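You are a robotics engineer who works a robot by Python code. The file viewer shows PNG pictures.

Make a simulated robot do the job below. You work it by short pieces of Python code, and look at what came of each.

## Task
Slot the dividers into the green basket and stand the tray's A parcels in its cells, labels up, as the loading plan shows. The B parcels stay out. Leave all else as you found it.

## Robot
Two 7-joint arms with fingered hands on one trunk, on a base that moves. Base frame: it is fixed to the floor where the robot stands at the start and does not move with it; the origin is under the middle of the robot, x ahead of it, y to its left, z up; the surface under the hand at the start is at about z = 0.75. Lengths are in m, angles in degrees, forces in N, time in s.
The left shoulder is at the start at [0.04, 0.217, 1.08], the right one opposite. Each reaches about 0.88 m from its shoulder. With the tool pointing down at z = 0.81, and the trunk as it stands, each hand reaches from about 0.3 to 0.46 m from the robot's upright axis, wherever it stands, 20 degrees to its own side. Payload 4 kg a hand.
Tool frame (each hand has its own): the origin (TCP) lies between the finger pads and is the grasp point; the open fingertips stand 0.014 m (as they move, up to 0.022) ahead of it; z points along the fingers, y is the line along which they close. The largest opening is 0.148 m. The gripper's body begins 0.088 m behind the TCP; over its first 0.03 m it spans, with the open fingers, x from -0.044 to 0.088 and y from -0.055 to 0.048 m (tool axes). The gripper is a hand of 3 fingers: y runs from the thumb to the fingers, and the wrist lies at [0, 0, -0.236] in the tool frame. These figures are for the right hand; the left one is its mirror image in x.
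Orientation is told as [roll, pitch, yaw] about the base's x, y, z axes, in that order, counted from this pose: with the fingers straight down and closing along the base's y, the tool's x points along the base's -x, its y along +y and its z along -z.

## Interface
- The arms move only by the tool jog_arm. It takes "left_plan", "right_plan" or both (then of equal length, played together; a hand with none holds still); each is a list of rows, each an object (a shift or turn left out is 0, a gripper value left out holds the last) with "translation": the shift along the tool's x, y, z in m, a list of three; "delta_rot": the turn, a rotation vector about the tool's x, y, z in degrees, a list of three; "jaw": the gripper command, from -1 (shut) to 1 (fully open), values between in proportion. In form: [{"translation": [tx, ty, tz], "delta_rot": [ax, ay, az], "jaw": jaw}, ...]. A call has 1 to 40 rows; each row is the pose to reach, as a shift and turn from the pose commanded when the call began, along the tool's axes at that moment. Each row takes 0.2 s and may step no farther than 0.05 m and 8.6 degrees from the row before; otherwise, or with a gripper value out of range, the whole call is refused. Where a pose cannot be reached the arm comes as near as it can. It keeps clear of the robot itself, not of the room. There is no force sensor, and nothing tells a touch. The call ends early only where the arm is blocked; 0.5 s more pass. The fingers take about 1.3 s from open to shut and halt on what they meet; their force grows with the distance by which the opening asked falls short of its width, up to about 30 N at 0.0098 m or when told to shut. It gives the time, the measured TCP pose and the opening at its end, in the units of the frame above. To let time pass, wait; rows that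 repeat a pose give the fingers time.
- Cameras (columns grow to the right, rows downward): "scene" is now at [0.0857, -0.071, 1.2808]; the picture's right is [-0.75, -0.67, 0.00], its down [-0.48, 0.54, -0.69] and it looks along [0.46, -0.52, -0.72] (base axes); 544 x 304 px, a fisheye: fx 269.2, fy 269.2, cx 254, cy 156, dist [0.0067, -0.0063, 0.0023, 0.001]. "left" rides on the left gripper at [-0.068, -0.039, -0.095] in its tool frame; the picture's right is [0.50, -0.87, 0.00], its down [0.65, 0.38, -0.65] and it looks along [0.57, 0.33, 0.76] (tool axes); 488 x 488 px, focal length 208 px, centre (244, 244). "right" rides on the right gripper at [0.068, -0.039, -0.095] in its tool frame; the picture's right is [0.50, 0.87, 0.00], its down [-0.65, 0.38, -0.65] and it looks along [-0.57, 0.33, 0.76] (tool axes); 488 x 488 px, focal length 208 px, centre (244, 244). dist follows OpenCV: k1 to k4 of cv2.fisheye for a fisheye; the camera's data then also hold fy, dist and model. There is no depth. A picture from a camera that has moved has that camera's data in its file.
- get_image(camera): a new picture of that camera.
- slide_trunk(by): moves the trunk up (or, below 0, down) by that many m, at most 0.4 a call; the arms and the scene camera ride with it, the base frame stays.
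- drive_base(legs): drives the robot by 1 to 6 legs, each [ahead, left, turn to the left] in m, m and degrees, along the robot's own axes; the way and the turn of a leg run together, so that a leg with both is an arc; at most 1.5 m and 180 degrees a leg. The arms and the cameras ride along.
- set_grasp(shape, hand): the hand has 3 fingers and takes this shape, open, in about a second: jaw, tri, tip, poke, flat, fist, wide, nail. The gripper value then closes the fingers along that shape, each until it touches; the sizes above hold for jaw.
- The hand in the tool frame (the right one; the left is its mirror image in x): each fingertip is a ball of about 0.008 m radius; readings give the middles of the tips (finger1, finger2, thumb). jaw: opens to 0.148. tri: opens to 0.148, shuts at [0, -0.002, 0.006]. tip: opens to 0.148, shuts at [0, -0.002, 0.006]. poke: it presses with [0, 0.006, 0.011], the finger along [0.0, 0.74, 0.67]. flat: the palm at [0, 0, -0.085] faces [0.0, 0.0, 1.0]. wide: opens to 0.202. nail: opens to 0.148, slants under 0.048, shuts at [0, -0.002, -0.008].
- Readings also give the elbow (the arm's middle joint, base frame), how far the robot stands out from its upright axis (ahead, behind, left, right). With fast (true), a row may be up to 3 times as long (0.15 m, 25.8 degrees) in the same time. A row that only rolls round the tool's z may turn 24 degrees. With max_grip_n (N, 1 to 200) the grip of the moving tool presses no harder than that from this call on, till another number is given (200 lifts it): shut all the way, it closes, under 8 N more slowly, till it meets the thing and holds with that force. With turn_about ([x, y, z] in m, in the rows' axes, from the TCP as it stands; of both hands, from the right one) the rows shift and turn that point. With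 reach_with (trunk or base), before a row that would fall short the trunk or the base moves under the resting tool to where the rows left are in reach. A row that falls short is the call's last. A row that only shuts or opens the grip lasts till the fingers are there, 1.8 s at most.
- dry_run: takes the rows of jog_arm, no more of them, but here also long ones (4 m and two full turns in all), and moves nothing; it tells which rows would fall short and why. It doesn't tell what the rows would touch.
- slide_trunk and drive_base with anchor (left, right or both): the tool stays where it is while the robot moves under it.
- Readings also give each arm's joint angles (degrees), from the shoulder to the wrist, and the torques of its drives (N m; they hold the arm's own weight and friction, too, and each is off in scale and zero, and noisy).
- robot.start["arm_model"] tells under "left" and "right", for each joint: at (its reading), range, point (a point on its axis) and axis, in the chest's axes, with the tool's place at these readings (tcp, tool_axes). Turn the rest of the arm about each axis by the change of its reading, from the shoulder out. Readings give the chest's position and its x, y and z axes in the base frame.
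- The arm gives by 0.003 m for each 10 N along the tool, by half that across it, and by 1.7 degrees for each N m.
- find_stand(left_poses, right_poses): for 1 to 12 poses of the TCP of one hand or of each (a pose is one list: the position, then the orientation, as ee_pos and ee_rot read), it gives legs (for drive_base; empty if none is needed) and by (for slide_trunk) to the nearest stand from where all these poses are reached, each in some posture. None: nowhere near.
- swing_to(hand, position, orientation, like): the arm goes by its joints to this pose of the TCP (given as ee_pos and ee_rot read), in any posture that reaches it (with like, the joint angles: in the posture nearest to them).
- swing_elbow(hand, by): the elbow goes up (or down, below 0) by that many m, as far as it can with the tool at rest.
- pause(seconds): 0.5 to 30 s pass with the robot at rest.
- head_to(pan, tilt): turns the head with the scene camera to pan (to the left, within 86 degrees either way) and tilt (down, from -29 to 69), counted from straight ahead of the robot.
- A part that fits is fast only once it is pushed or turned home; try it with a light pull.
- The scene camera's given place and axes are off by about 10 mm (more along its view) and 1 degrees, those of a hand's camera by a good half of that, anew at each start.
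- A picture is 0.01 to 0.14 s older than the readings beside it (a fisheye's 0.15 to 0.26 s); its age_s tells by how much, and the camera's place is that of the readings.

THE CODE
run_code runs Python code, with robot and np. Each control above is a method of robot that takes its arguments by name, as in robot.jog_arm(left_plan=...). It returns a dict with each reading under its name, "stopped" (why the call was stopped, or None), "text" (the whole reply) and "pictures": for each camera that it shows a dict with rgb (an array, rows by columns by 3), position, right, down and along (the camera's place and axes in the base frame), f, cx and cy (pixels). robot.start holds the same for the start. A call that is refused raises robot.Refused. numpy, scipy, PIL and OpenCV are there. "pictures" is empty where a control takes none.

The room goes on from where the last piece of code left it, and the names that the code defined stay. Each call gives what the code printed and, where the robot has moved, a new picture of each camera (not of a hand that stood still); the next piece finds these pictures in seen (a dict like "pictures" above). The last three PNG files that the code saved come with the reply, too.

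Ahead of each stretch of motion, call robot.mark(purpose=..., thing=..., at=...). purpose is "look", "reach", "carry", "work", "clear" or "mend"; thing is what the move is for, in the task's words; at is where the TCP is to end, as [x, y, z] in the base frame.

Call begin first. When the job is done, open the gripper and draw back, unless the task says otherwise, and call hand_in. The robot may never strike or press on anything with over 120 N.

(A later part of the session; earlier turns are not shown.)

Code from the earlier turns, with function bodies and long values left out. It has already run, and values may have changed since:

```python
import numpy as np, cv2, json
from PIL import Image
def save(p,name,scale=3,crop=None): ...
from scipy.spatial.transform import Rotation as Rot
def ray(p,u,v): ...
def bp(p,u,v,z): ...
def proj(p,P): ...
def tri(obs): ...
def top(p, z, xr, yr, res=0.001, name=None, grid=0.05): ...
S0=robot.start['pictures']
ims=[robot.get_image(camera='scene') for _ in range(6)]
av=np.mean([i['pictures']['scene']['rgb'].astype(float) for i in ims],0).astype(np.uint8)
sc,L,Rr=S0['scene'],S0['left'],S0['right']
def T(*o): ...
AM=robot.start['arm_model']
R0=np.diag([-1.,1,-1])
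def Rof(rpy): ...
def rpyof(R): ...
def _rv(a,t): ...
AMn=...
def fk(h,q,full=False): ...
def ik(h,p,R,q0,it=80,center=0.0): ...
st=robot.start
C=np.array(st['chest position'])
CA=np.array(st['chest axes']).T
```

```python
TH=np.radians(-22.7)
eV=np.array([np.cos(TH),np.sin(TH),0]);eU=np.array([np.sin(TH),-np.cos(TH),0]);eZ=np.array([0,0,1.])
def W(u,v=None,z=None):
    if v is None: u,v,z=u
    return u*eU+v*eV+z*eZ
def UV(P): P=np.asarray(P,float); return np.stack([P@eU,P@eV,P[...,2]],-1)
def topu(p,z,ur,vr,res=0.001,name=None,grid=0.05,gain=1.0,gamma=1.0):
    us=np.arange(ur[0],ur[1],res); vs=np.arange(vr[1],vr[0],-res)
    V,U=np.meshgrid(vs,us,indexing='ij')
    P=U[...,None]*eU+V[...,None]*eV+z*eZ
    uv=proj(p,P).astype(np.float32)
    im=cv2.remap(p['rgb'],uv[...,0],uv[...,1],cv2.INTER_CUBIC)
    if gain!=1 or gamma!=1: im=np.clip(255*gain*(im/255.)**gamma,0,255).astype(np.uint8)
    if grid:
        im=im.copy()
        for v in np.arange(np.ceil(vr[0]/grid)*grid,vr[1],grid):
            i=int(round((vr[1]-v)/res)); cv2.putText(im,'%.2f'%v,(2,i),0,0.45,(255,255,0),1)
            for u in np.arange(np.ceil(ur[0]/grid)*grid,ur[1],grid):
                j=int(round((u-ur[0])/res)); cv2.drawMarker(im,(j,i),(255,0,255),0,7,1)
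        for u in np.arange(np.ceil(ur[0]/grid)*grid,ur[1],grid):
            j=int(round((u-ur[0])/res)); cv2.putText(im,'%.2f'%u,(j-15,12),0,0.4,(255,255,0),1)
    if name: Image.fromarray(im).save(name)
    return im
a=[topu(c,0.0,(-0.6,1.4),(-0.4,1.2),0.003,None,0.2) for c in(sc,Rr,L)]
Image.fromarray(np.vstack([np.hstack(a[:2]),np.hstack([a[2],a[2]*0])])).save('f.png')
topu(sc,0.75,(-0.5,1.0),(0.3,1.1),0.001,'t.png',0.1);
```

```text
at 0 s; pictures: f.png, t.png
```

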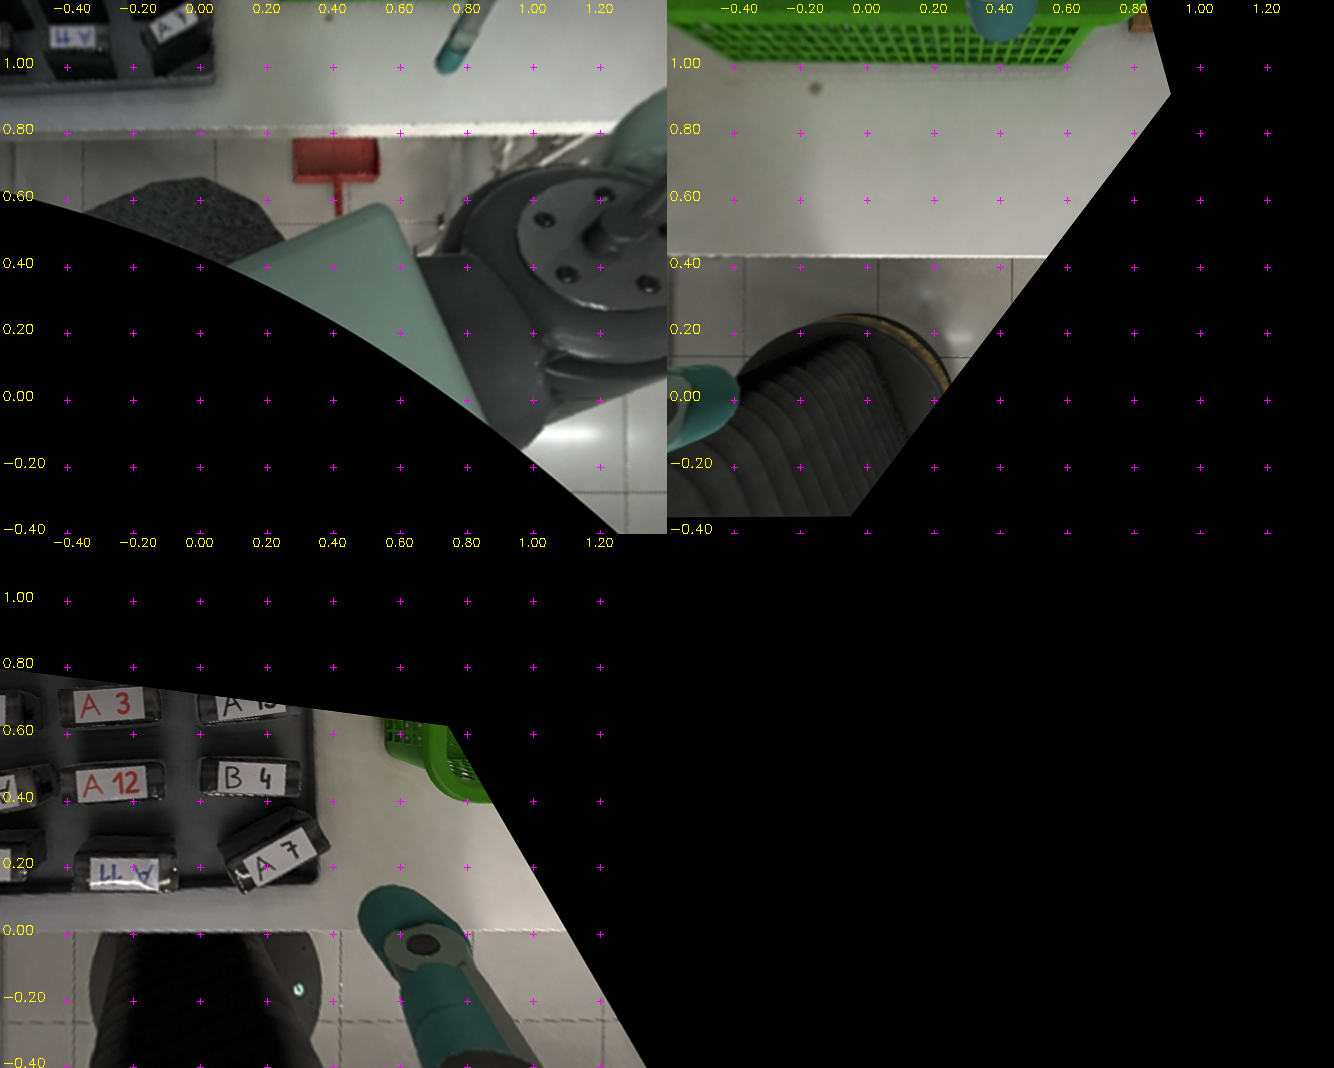

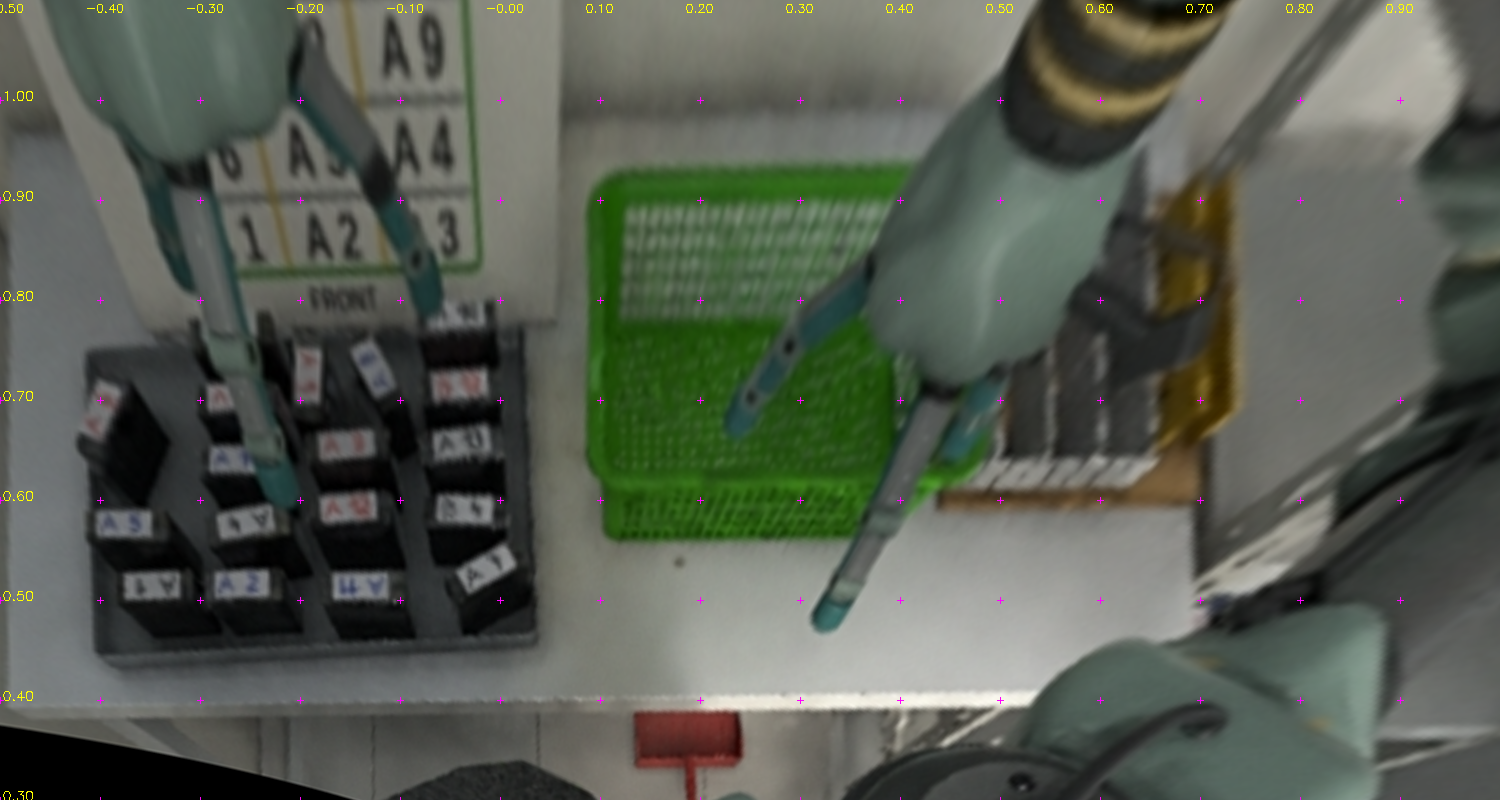

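```python
tgt=W(0.22,0.14,0)[:2]; th=TH
c,s_=np.cos(-th/2),np.sin(-th/2)
leg=np.array([[c,-s_],[s_,c]])@tgt/(np.sin(th/2)/(th/2))
print(leg)
robot.mark(purpose='reach',thing='dividers',at=W(0.608,0.447,0.94).tolist())
r=robot.drive_base(legs=[[float(leg[0]),float(leg[1]),-22.7]])
print(r['text'])
r=robot.head_to(pan=-18,tilt=42)
print(r['text'])
ST=r
print(UV(np.r_[r['robot x, y, heading'][:2],0]),UV(r['left_ee_pos']),UV(r['right_ee_pos']))
```

```text
[ 0.09458305 -0.24484801]
clock: 2.4
left_ee_pos: [0.4632, -0.5309, 0.977]
left_ee_rot: [0.3, 0.2, -22.8]
left_gripper_width: 0.1479
left_shape: jaw
left_fingertips: [[-0.0708, 0.0418, 0.0061], [0.0709, 0.041, 0.0052], [0.0002, -0.0827, 0.0058]]
left_joint angles: [110.4, -2.9, -95.8, 71.7, -104.1, 109.7, -51.9]
left_joint torques: [18.18, 2.56, 6.72, -2.52, -0.09, -0.12, 0.07]
left_elbow: [0.4645, -0.2455, 1.2052]
right_ee_pos: [0.1788, -0.7328, 0.9371]
right_ee_rot: [0.3, 0.1, -22.8]
right_gripper_width: 0.1476
right_shape: jaw
right_fingertips: [[0.0716, 0.0416, 0.0062], [-0.0706, 0.0408, 0.007], [0.0, -0.0823, 0.0062]]
right_joint angles: [68.1, 80.3, -43.3, 131.8, -132.4, 143.9, 85.8]
right_joint torques: [7.74, 4.53, 5.47, -0.6, -0.02, 0.08, -0.11]
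right_elbow: [-0.0578, -0.8313, 1.0726]
trunk travel left (down, up): [-0.25, 0.256]
robot x, y, heading: [0.0476, -0.2561, -22.8]
stands out: [0.586, 0.276, 0.276, 0.65]
chest position: [0.0483, -0.2602, 1.0798]
chest axes: [[0.922, -0.3873, -0.0041], [0.3873, 0.922, 0.0036], [0.0023, -0.0049, 1.0]]
head pan, tilt: [-48.2, 45.8]
clock: 3.7
left_ee_pos: [0.4639, -0.5306, 0.9769]
left_ee_rot: [0.2, 0.1, -22.8]
left_gripper_width: 0.1479
left_shape: jaw
left_fingertips: [[-0.0708, 0.0418, 0.0061], [0.0709, 0.041, 0.0052], [0.0002, -0.0827, 0.0058]]
left_joint angles: [110.3, -2.8, -95.8, 71.8, -104.1, 109.6, -51.7]
left_joint torques: [18.46, 1.41, 6.55, -1.98, -0.01, -0.01, -0.01]
left_elbow: [0.4653, -0.2481, 1.2053]
right_ee_pos: [0.1771, -0.731, 0.9366]
right_ee_rot: [0.2, 0.0, -22.8]
right_gripper_width: 0.1476
right_shape: jaw
right_fingertips: [[0.0716, 0.0416, 0.0062], [-0.0706, 0.0408, 0.007], [0.0, -0.0823, 0.0062]]
right_joint angles: [68.0, 80.4, -43.3, 131.9, -132.3, 143.8, 85.9]
right_joint torques: [7.39, 5.48, 5.25, -0.92, -0.01, 0.13, -0.11]
right_elbow: [-0.062, -0.8322, 1.0714]
trunk travel left (down, up): [-0.25, 0.256]
robot x, y, heading: [0.0476, -0.2559, -22.8]
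stands out: [0.586, 0.276, 0.276, 0.649]
chest position: [0.0501, -0.258, 1.0795]
chest axes: [[0.9221, -0.3869, -0.0039], [0.387, 0.9221, 0.0024], [0.0026, -0.0037, 1.0]]
head pan, tilt: [-18.0, 42.0]
[0.21770837 0.14266617 0.        ] [0.3104769  0.63272717 0.9769    ] [0.60603138 0.44547881 0.9366    ]
at 4 s; pictures: scene, right, left
```

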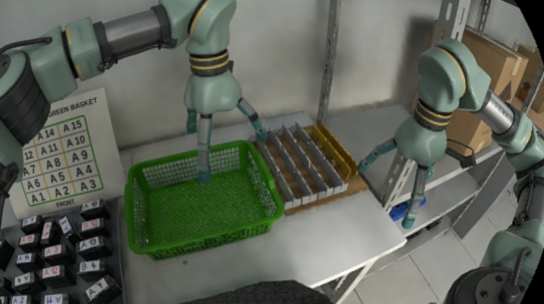

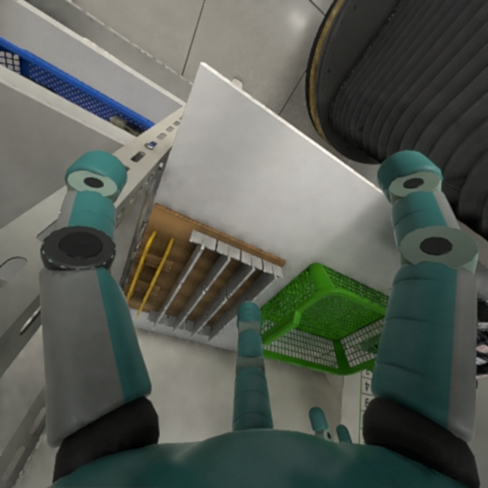

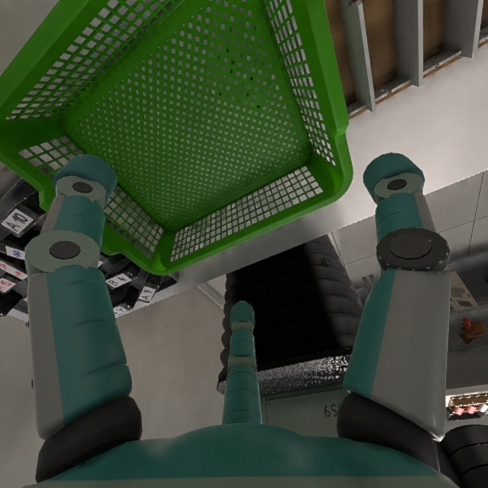

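```python
def grab(cam,n=5):
    ps=[robot.get_image(camera=cam)['pictures'][cam] for _ in range(n)]
    p=dict(ps[-1]); p['rgb']=np.mean([q['rgb'].astype(float) for q in ps],0).round().astype(np.uint8)
    return p
S1={c:grab(c) for c in('scene','left','right')}
save(S1['scene'],'a.png',9,(240,105,380,225))
save(S1['right'],'b.png',7,(110,190,300,360))
save(S1['left'],'c.png',2.5)
for c in S1: print(c,UV(S1[c]['position']))
```

```text
scene [0.24961903 0.25606476 1.2869    ]
left [0.34848329 0.69968039 1.0716    ]
right [0.64571619 0.37937271 1.0321    ]
at 4 s; pictures: a.png, b.png, c.png
```

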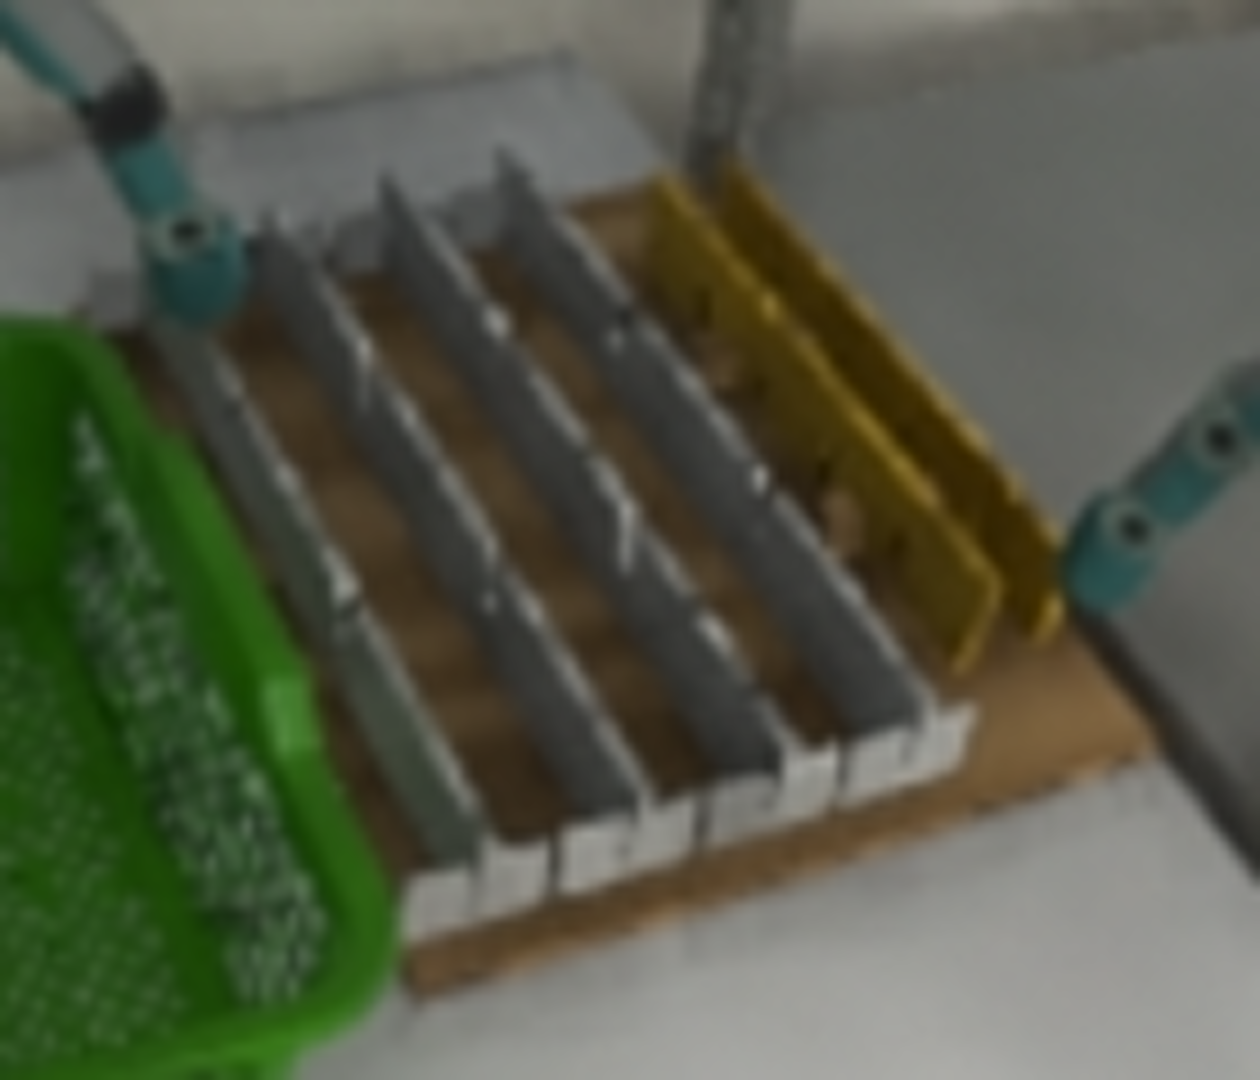

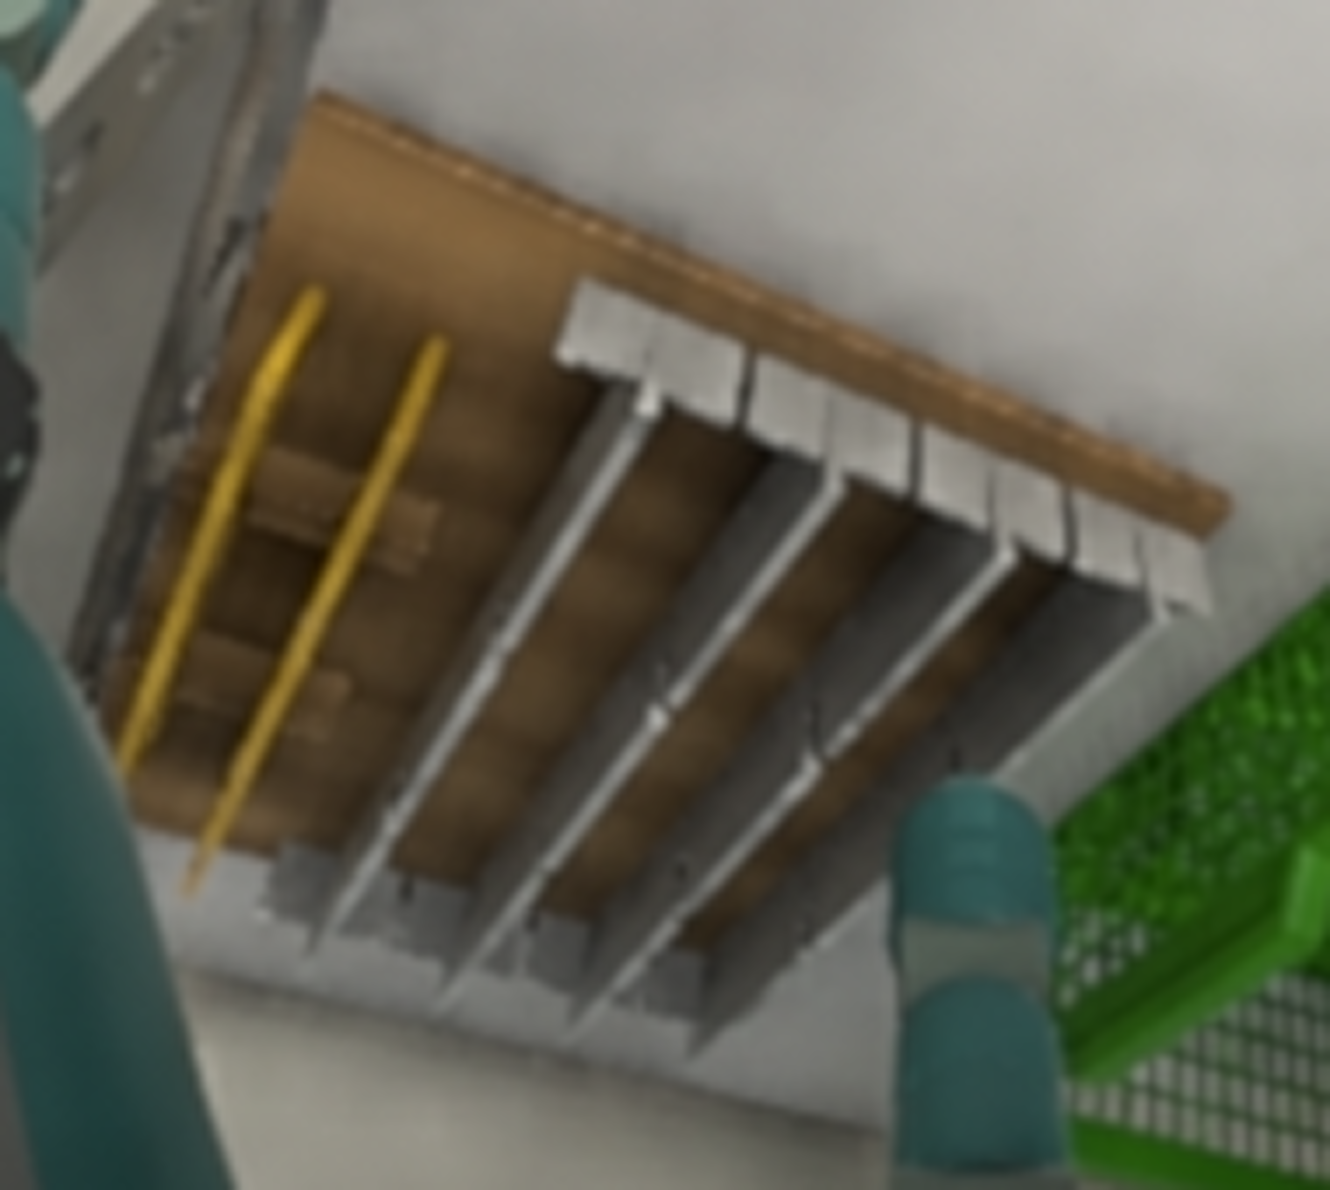

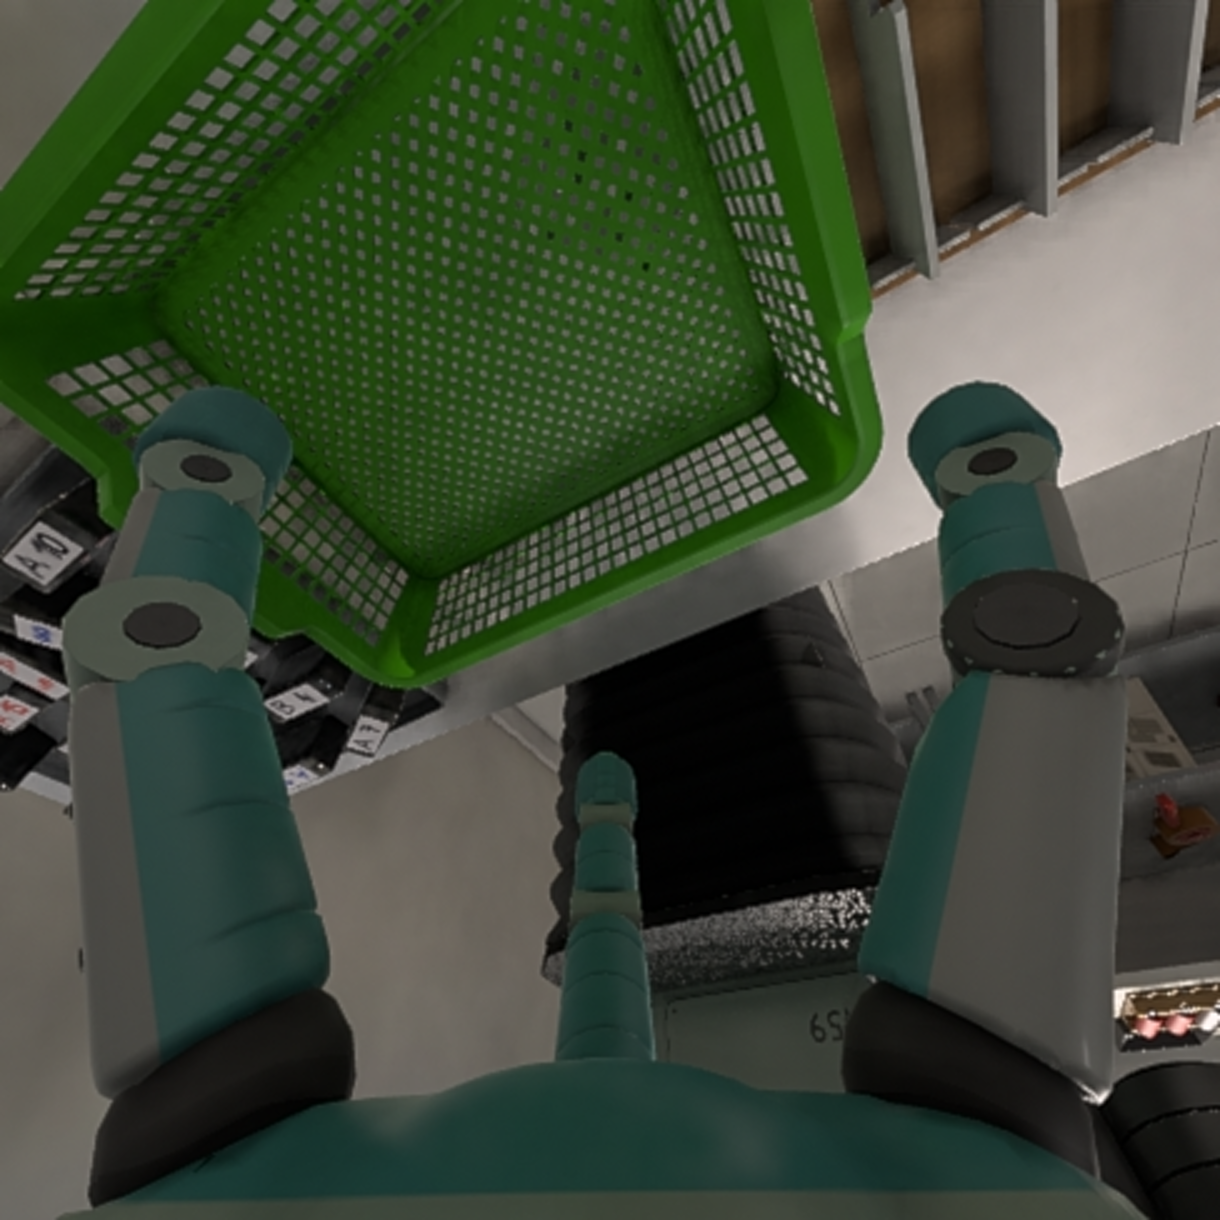

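```python
def topu(p,z,ur,vr,res=0.001,name=None,grid=0.05,gain=1.0,gamma=1.0):
    us=np.arange(ur[0],ur[1],res)+res/2; vs=np.arange(vr[1],vr[0],-res)-res/2
    V,U=np.meshgrid(vs,us,indexing='ij')
    P=U[...,None]*eU+V[...,None]*eV+z*eZ
    uv=proj(p,P).astype(np.float32)-0.5
    im=cv2.remap(p['rgb'],uv[...,0],uv[...,1],cv2.INTER_CUBIC)
    if gain!=1 or gamma!=1: im=np.clip(255*gain*(im/255.)**gamma,0,255).astype(np.uint8)
    if grid:
        im=im.copy()
        for v in np.arange(np.ceil(vr[0]/grid)*grid,vr[1],grid):
            i=int(round((vr[1]-v)/res)); cv2.putText(im,'%.2f'%v,(2,i),0,0.45,(255,255,0),1)
            for u in np.arange(np.ceil(ur[0]/grid)*grid,ur[1],grid):
                j=int(round((u-ur[0])/res)); cv2.drawMarker(im,(j,i),(255,0,255),0,7,1)
        for u in np.arange(np.ceil(ur[0]/grid)*grid,ur[1],grid):
            j=int(round((u-ur[0])/res)); cv2.putText(im,'%.2f'%u,(j-15,12),0,0.4,(255,255,0),1)
    if name: Image.fromarray(im).save(name)
    return im
s1=lambda x,y:(S1['scene'],240+x/9,105+y/9)
r1=lambda x,y:(S1['right'],110+x/7,190+y/7)
l1=lambda x,y:(S1['left'],x/2.5,y/2.5)
def T(n,*o):
    X,e=tri(o); print(n,np.round(UV(X),4),e); return X
T('boardFL',s1(405,955),r1(1215,535))
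T('boardFR',s1(1150,740),r1(318,102))
T('g4f',s1(930,700),r1(650,405))
T('g3f',s1(785,750),r1(840,487),l1(1185,143))
T('g2f',s1(643,795),r1(1008,553),l1(1051,214))
T('g1f',s1(483,840),r1(1163,615),l1(934,277))
T('g4b',s1(503,150),r1(308,962))
T('g3b',s1(386,175),r1(438,1012))
T('g2b',s1(270,210),r1(568,1030))
T('y1fb',s1(960,665),r1(438,342))
T('y2fb',s1(1042,635),r1(316,292))
T('y1bt',s1(665,175),r1(188,890))
T('flange4R top',s1(975,708),r1(558,355))
T('flange1L top',s1(408,875),r1(1212,612))
a=topu(S1['right'],0.80,(0.4,0.75),(0.55,0.92),0.0005,None,0.05)
b=topu(S1['scene'],0.80,(0.4,0.75),(0.55,0.92),0.0005,None,0.05)
Image.fromarray(np.hstack([a,b])).save('t.png')
topu(S1['left'],0.756,(0.05,0.65),(0.48,0.85),0.0004,'t2.png',0.05,gamma=0.7);
save(S1['scene'],'a.png',3)
```

```text
boardFL [0.437  0.5922 0.764 ] [array([0.1, 0.4]), array([-0.3,  0.5])]
boardFR [0.6814 0.5841 0.7617] [array([0.2, 1.3]), array([-1.3,  2.2])]
g4f [0.5952 0.5954 0.7998] [array([0.1, 1.6]), array([-1.5,  2.3])]
g3f [0.5465 0.5937 0.8004] [array([0.1, 1.4]), array([0.5, 1.4]), array([ 3.4, -3.6])]
g2f [0.5018 0.5939 0.7997] [array([-0.3,  1.4]), array([0.3, 1.1]), array([ 3.2, -2.9])]
g1f [0.456  0.5946 0.7993] [array([-0.2,  1.3]), array([0.5, 1.2]), array([ 2.2, -2.5])]
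g4b [0.5965 0.8859 0.7926] [array([-0.1,  0.2]), array([-0.3,  0.3])]
g3b [0.5499 0.8827 0.7972] [array([ 0.1, -0.7]), array([ 0.6, -0.8])]
g2b [0.5053 0.8794 0.7944] [array([ 0.1, -0.7]), array([ 0.6, -0.8])]
y1fb [0.6393 0.6328 0.763 ] [array([0. , 0.8]), array([-0.8,  1.2])]
y2fb [0.6687 0.6308 0.7662] [array([0. , 1.3]), array([-1.3,  1.8])]
y1bt [0.6409 0.8466 0.799 ] [array([-0.1,  0.4]), array([-0.5,  0.5])]
flange4R top [0.6159 0.5988 0.7886] [array([0. , 0.7]), array([-0.7,  1. ])]
flange1L top [0.4384 0.5986 0.7882] [array([0.1, 1. ]), array([-0.7,  1.2])]
at 4 s; pictures: t.png, t2.png, a.png
```

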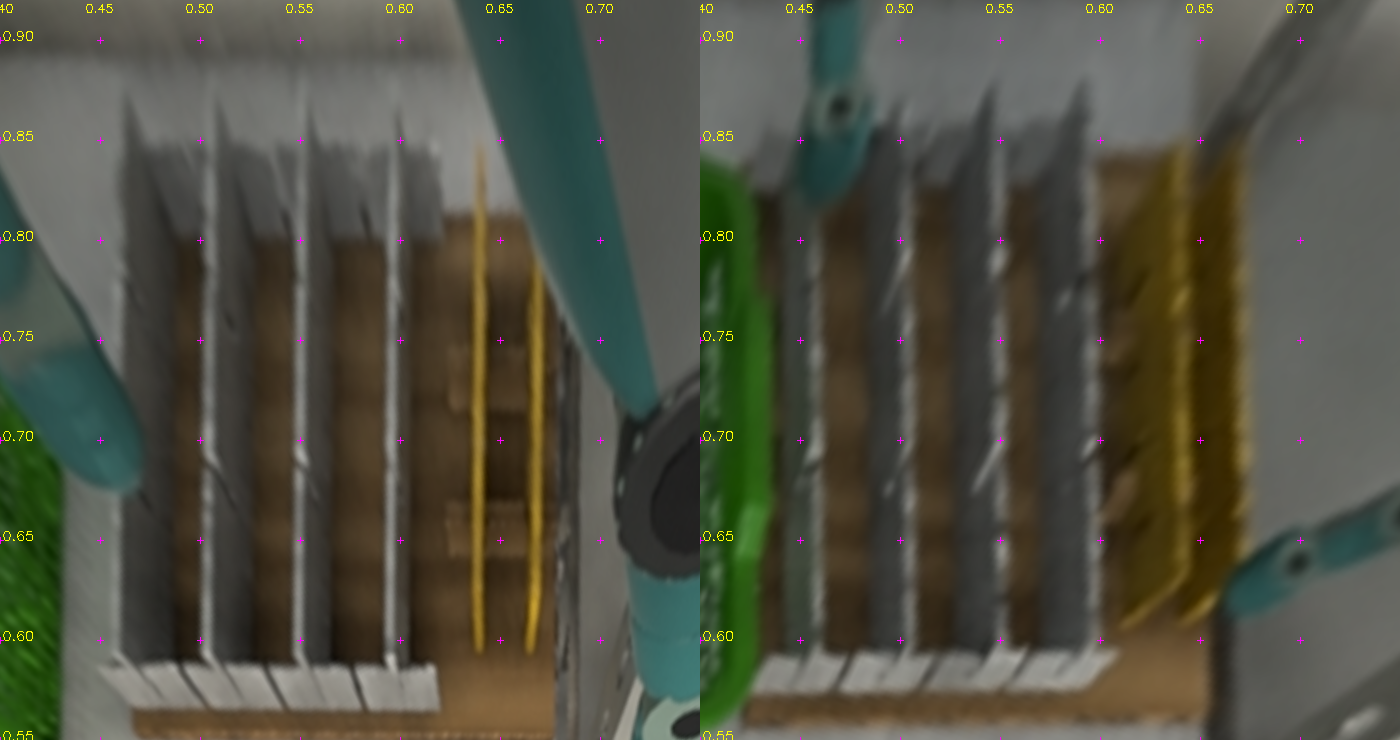

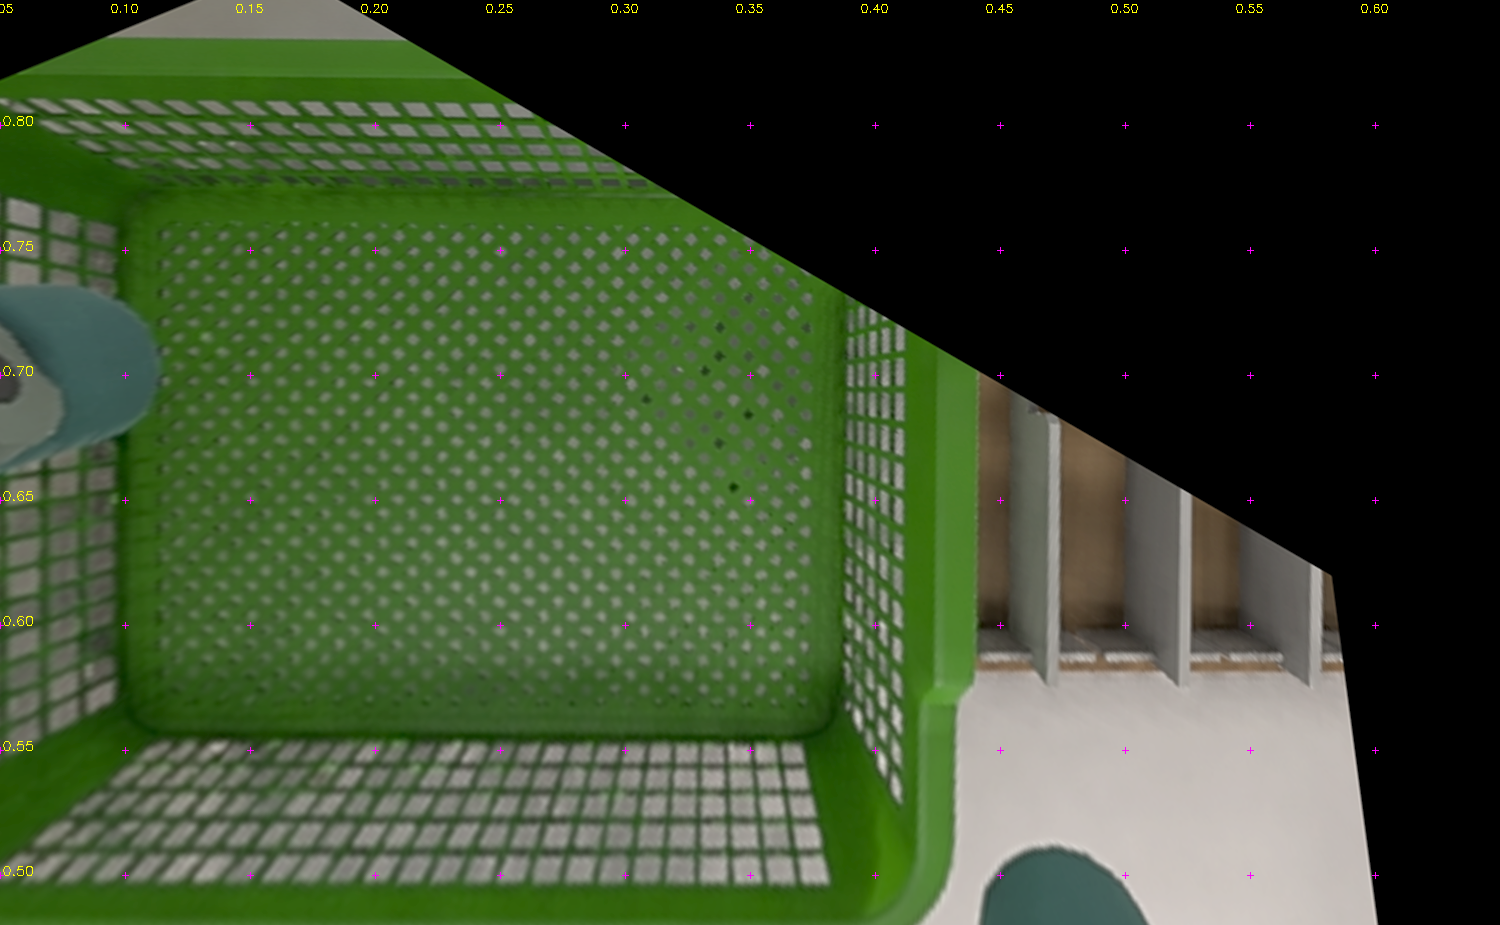

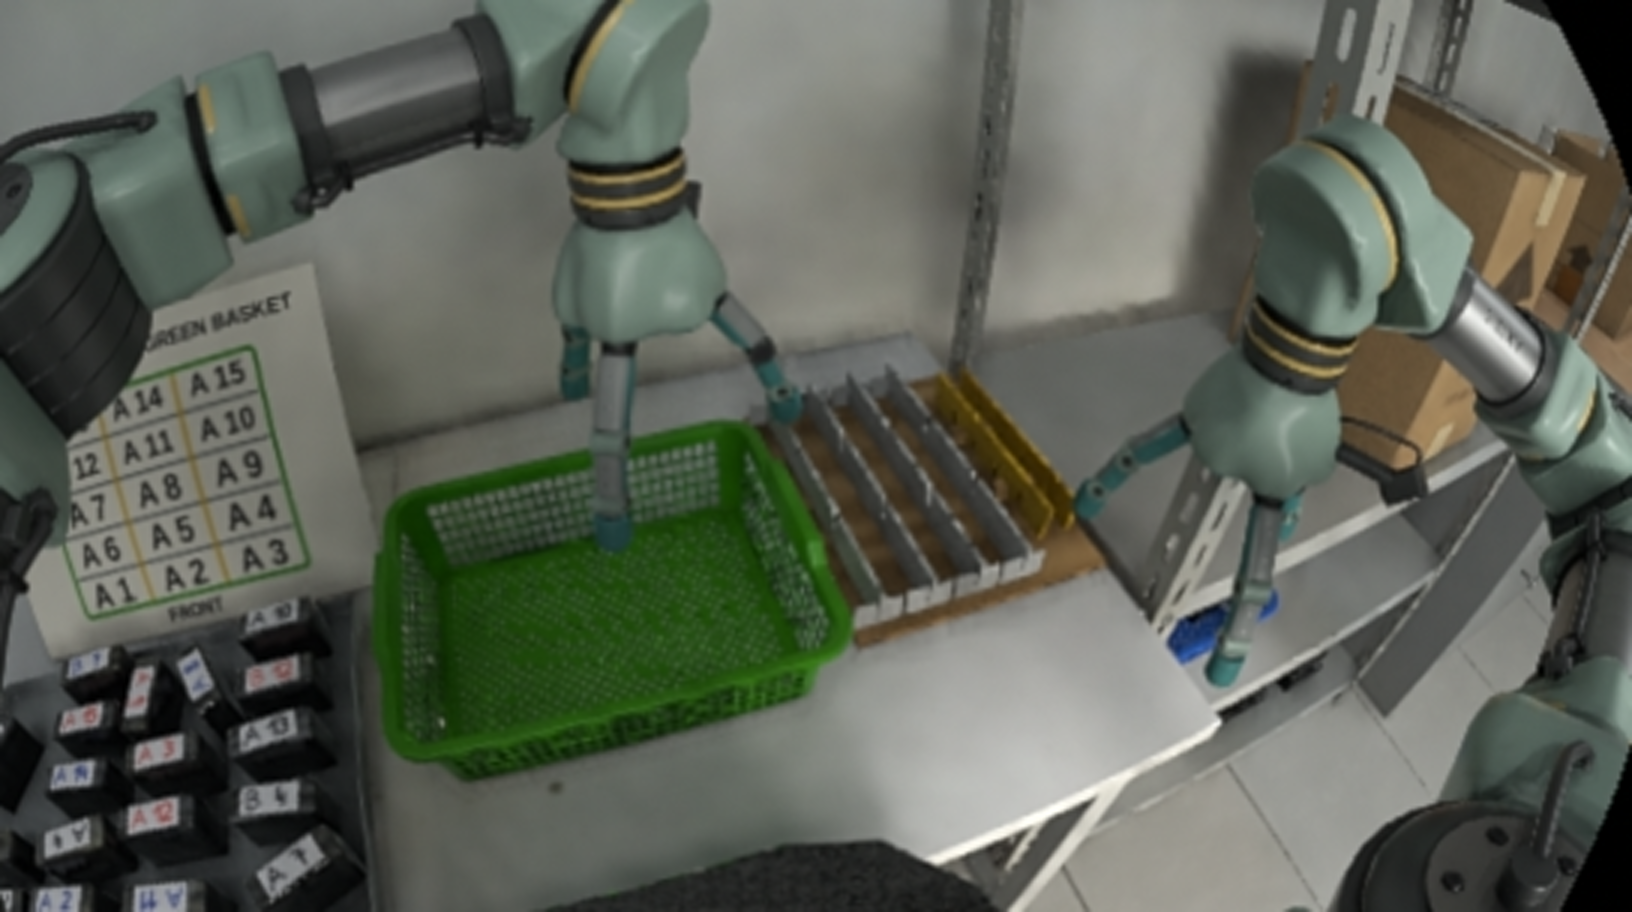

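```python
save(S1['right'],'b.png',2.5)
sS=lambda x,y:(S1['scene'],x/3,y/3)
# post: vertical planes from two cameras
for nm,c,pts in(('scene L',S1['scene'],[(1325,20),(1300,130),(1185,480),(1150,590)]),('scene M',S1['scene'],[(1378,20),(1355,120),(1222,480),(1165,620)]),('scene R',S1['scene'],[(1410,10),(1390,100),(1250,485)])):
    o=UV(c['position'])
    print(nm,[np.round(np.degrees(np.arctan2(*UV(ray(c,x/3,y/3))[:2])),1) for x,y in pts],o)
a=topu(S1['left'],0.835,(0.03,0.5),(0.5,0.85),0.0007,None,0.05)
b=topu(S1['scene'],0.835,(0.03,0.5),(0.5,0.85),0.0007,None,0.05)
c=topu(S0['right'],0.835,(0.03,0.5),(0.5,0.85),0.0007,None,0.05)
d=topu(S1['right'],0.835,(0.03,0.5),(0.5,0.85),0.0007,None,0.05)
Image.fromarray(np.vstack([np.hstack([a,b]),np.hstack([c,d])])).save('t.png')
topu(S1['right'],0.75,(0.5,1.0),(0.3,0.9),0.0007,'t2.png',0.05);
```

```text
scene L [np.float64(55.6), np.float64(55.7), np.float64(56.4), np.float64(57.9)] [0.24961903 0.25606476 1.2869    ]
scene M [np.float64(58.9), np.float64(59.1), np.float64(59.3), np.float64(60.6)] [0.24961903 0.25606476 1.2869    ]
scene R [np.float64(60.8), np.float64(61.0), np.float64(61.7)] [0.24961903 0.25606476 1.2869    ]
at 4 s; pictures: b.png, t.png, t2.png
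```

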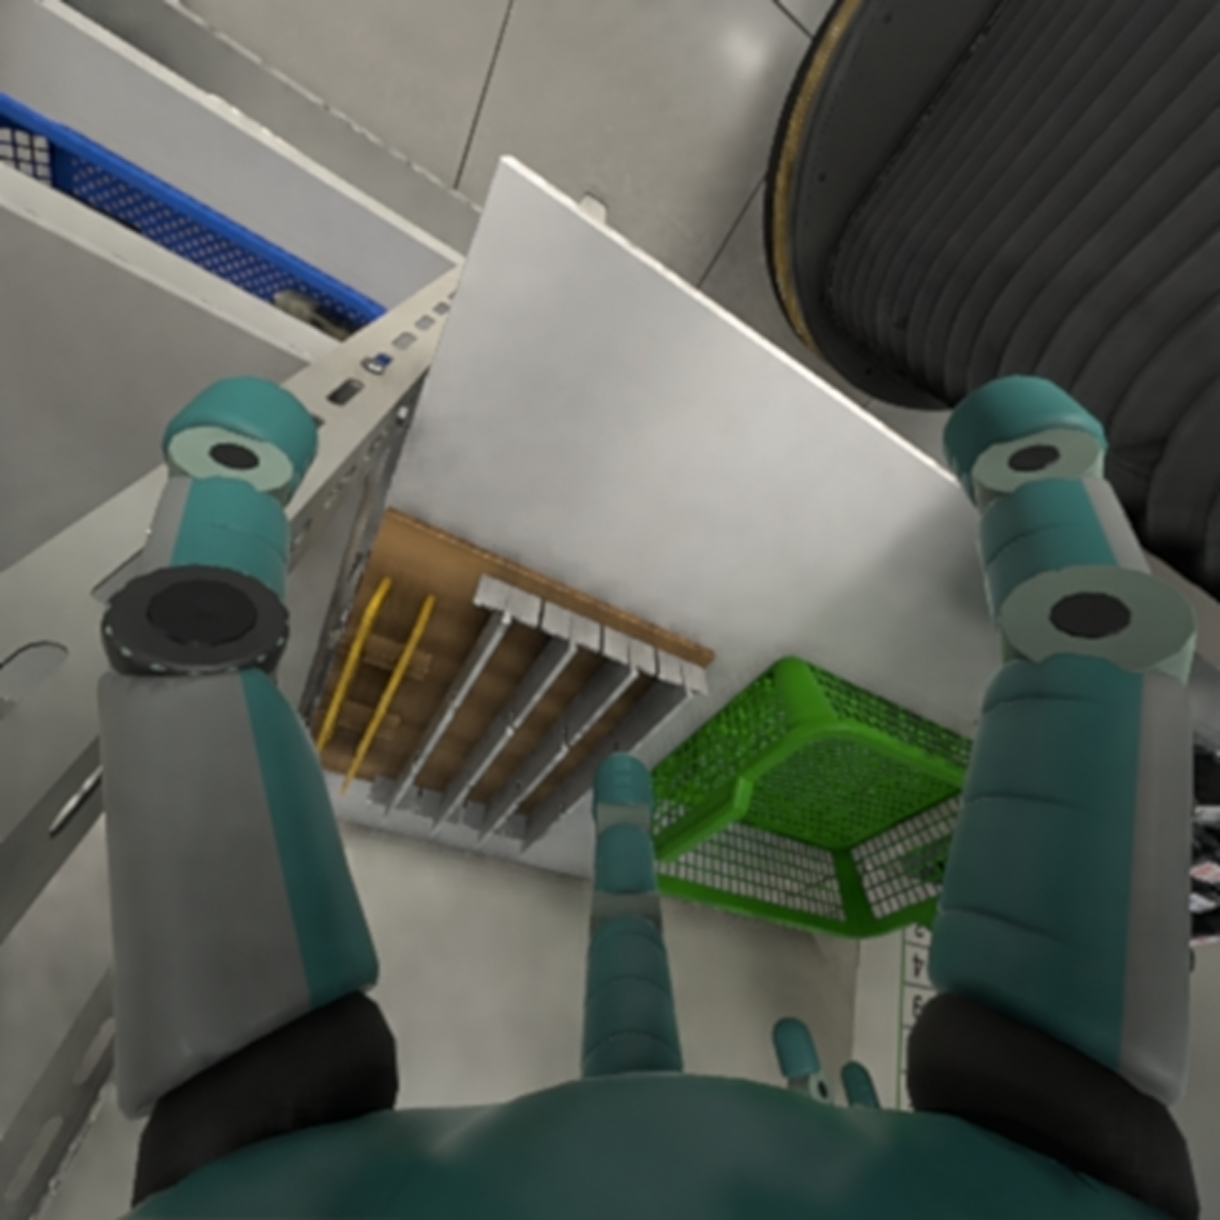

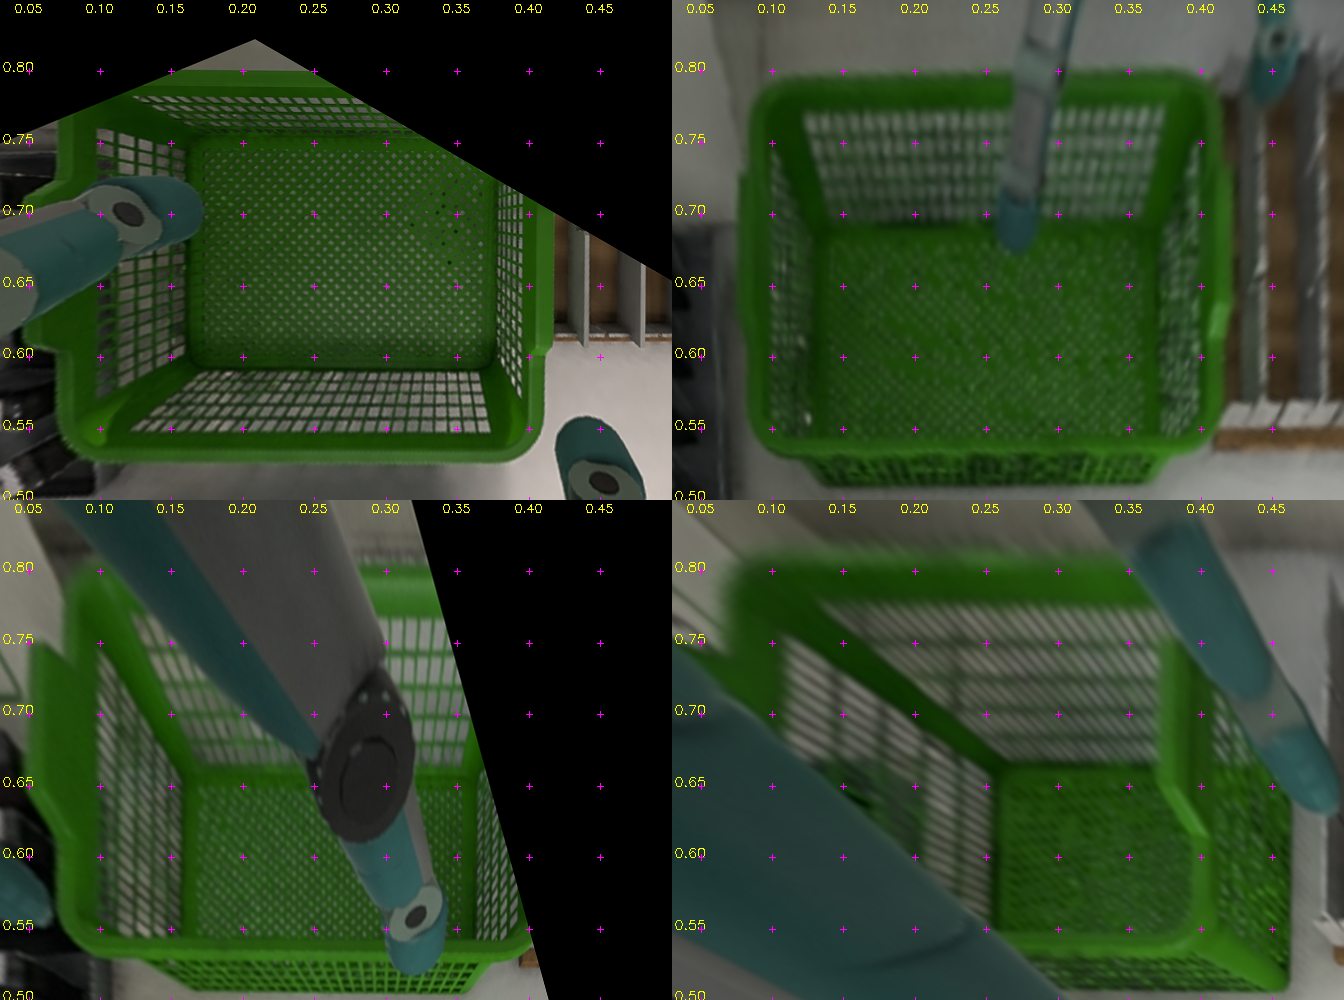

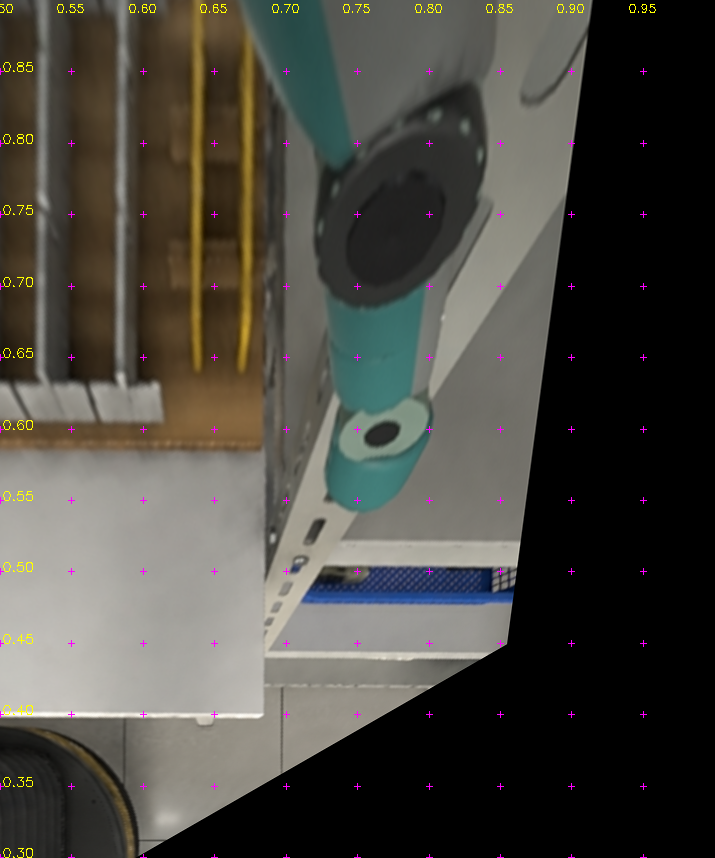

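```python
def bpv(p,x,y,v):
    r=UV(ray(p,x,y));o=UV(p['position']);return o+r*(v-o[1])/r[1]
def bpu(p,x,y,u):
    r=UV(ray(p,x,y));o=UV(p['position']);return o+r*(u-o[0])/r[0]
def bz(p,x,y,z): return UV(bp(p,x,y,z))
print('front post top seen',bpu(S1['scene'],1380/3,0,0.70),bpu(S0['scene'],1240/3,0,0.70),'back post top',bpu(S1['scene'],1000/3,0,0.70),'bottom',bpu(S1['scene'],955/3,365/3,0.70))
print('box',bz(S1['scene'],1235/3,340/3,0.72),bz(S1['scene'],1420/3,470/3,0.72))
def Ryaw(psi): return Rof([0,0,-22.7+psi])
def chest(st): return np.array(st['chest position']),np.array(st['chest axes']).T
def ikw(h,puv,R,q0,st=None,dz=0):
    C,CA=chest(st or ST); C=C+[0,0,dz]
    q,e=ik(h,CA.T@(W(puv)-C),CA.T@R,q0)
    _,_,pts,_=fk(h,q,True)
    return q,e,UV(C+pts@CA.T)
def swivel(h,puv,R,q0,st=None,dz=0,n=40):
    # walk the self-motion both ways
    C,CA=chest(st or ST); C=C+[0,0,dz]
    q,e,pts=ikw(h,puv,R,q0,st,dz); out=[(q,e,pts)]
    for sg in(1,-1):
        qq=q.copy(); prev=None
        for i in range(n):
            pp,RR,ps,axs=fk(h,qq,True); J=np.vstack([np.cross(axs,pp-ps).T,0.3*axs.T]); nv=np.linalg.svd(J)[2][-1]
            if prev is None: nv*=sg*np.sign(nv[2])
            elif nv@prev<0: nv=-nv
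            prev=nv; qn=qq+nv*15
            if (qn<AMn[h]['rng'][:,0]).any() or (qn>AMn[h]['rng'][:,1]).any(): break
            qq,e2,pts=ikw(h,puv,R,qn,st,dz)
            out.append((qq,e2,pts)) if sg>0 else out.insert(0,(qq,e2,pts))
    return out
def segd(a,b,c):
    t=np.clip((c-a)@(b-a)/((b-a)@(b-a)),0,1); return np.linalg.norm(a+t*(b-a)-c)
def postd(pts): return min(segd(pts[i][:2],pts[j][:2],np.array([0.70,v])) for i,j in((1,3),(3,5)) for v in(0.524,0.56))
np.set_printoptions(precision=3,suppress=True,linewidth=170)
for dz in(0,0.1):
  for puv in([0.669,0.735,0.794],[0.669,0.735,0.89]):
    print(dz,puv)
    for q,e,pts in swivel('right',np.array(puv),Ryaw(0),ST['right_joint angles'],dz=dz)[::2]: print('  ',q.round(),round(e,4),pts[3],round(postd(pts),3))
```

```text
front post top seen [0.7        0.52918044 1.27462575] [0.7        0.5313249  1.17686844] back post top [0.7        0.92019652 1.17523173] bottom [0.7        0.91046788 0.75641785]
box [1.19772034 0.89846118 0.72      ] [1.28274795 0.569073   0.72      ]
0 [0.669, 0.735, 0.794]
   [ 105.   38. -145.   53.  -71.   76.   68.] 0.0001 [0.643 0.477 1.133] 0.048
   [  99.   42. -127.   53.  -89.   84.   70.] 0.0 [0.66  0.467 1.109] 0.037
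   [  92.   45. -107.   53. -107.   94.   68.] 0.0 [0.67  0.46  1.081] 0.03
   [  84.   46.  -87.   53. -125.  104.   65.] 0.0 [0.673 0.456 1.051] 0.028
   [  76.   44.  -68.   53. -143.  114.   58.] 0.0 [0.669 0.456 1.022] 0.031
   [  69.   42.  -50.   53. -161.  124.   50.] 0.0 [0.658 0.458 0.996] 0.038
0 [0.669, 0.735, 0.89]
   [ 113.   39. -140.   53.  -81.   90.   64.] 0.0 [0.649 0.461 1.177] 0.044
   [ 107.   43. -120.   53. -100.  100.   64.] 0.0 [0.665 0.457 1.149] 0.034
   [  99.   45. -101.   53. -118.  110.   61.] 0.0 [0.673 0.456 1.119] 0.028
   [  91.   46.  -82.   53. -136.  121.   56.] 0.0 [0.673 0.458 1.091] 0.028
   [  84.   44.  -64.   53. -155.  132.   48.] 0.0 [0.668 0.462 1.065] 0.032
0.1 [0.669, 0.735, 0.794]
   [  91.   34. -145.   43.  -62.   67.   66.] 0.0 [0.624 0.493 1.163] 0.063
   [  87.   38. -126.   43.  -83.   74.   69.] 0.0 [0.639 0.482 1.145] 0.051
   [  80.   40. -106.   43. -102.   82.   68.] 0.0 [0.648 0.472 1.122] 0.045
   [  73.   41.  -86.   43. -121.   91.   65.] 0.0 [0.65  0.465 1.098] 0.043
   [  67.   40.  -66.   43. -139.  100.   60.] 0.0 [0.645 0.46  1.073] 0.046
   [  61.   37.  -46.   43. -158.  108.   53.] 0.0 [0.634 0.459 1.05 ] 0.053
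0.1 [0.669, 0.735, 0.89]
   [ 104.   38. -145.   53.  -70.   75.   68.] 0.0001 [0.643 0.477 1.231] 0.049
   [  99.   42. -127.   53.  -89.   83.   70.] 0.0 [0.66  0.468 1.207] 0.037
   [  91.   45. -107.   53. -107.   93.   69.] 0.0 [0.67  0.461 1.178] 0.03
   [  83.   46.  -87.   53. -125.  103.   65.] 0.0 [0.673 0.457 1.149] 0.028
   [  75.   44.  -68.   53. -143.  113.   58.] 0.0 [0.668 0.456 1.12 ] 0.031
   [  69.   41.  -50.   53. -161.  124.   50.] 0.0 [0.657 0.458 1.094] 0.038
at 4 s; pictures: none, as the robot has not moved
```

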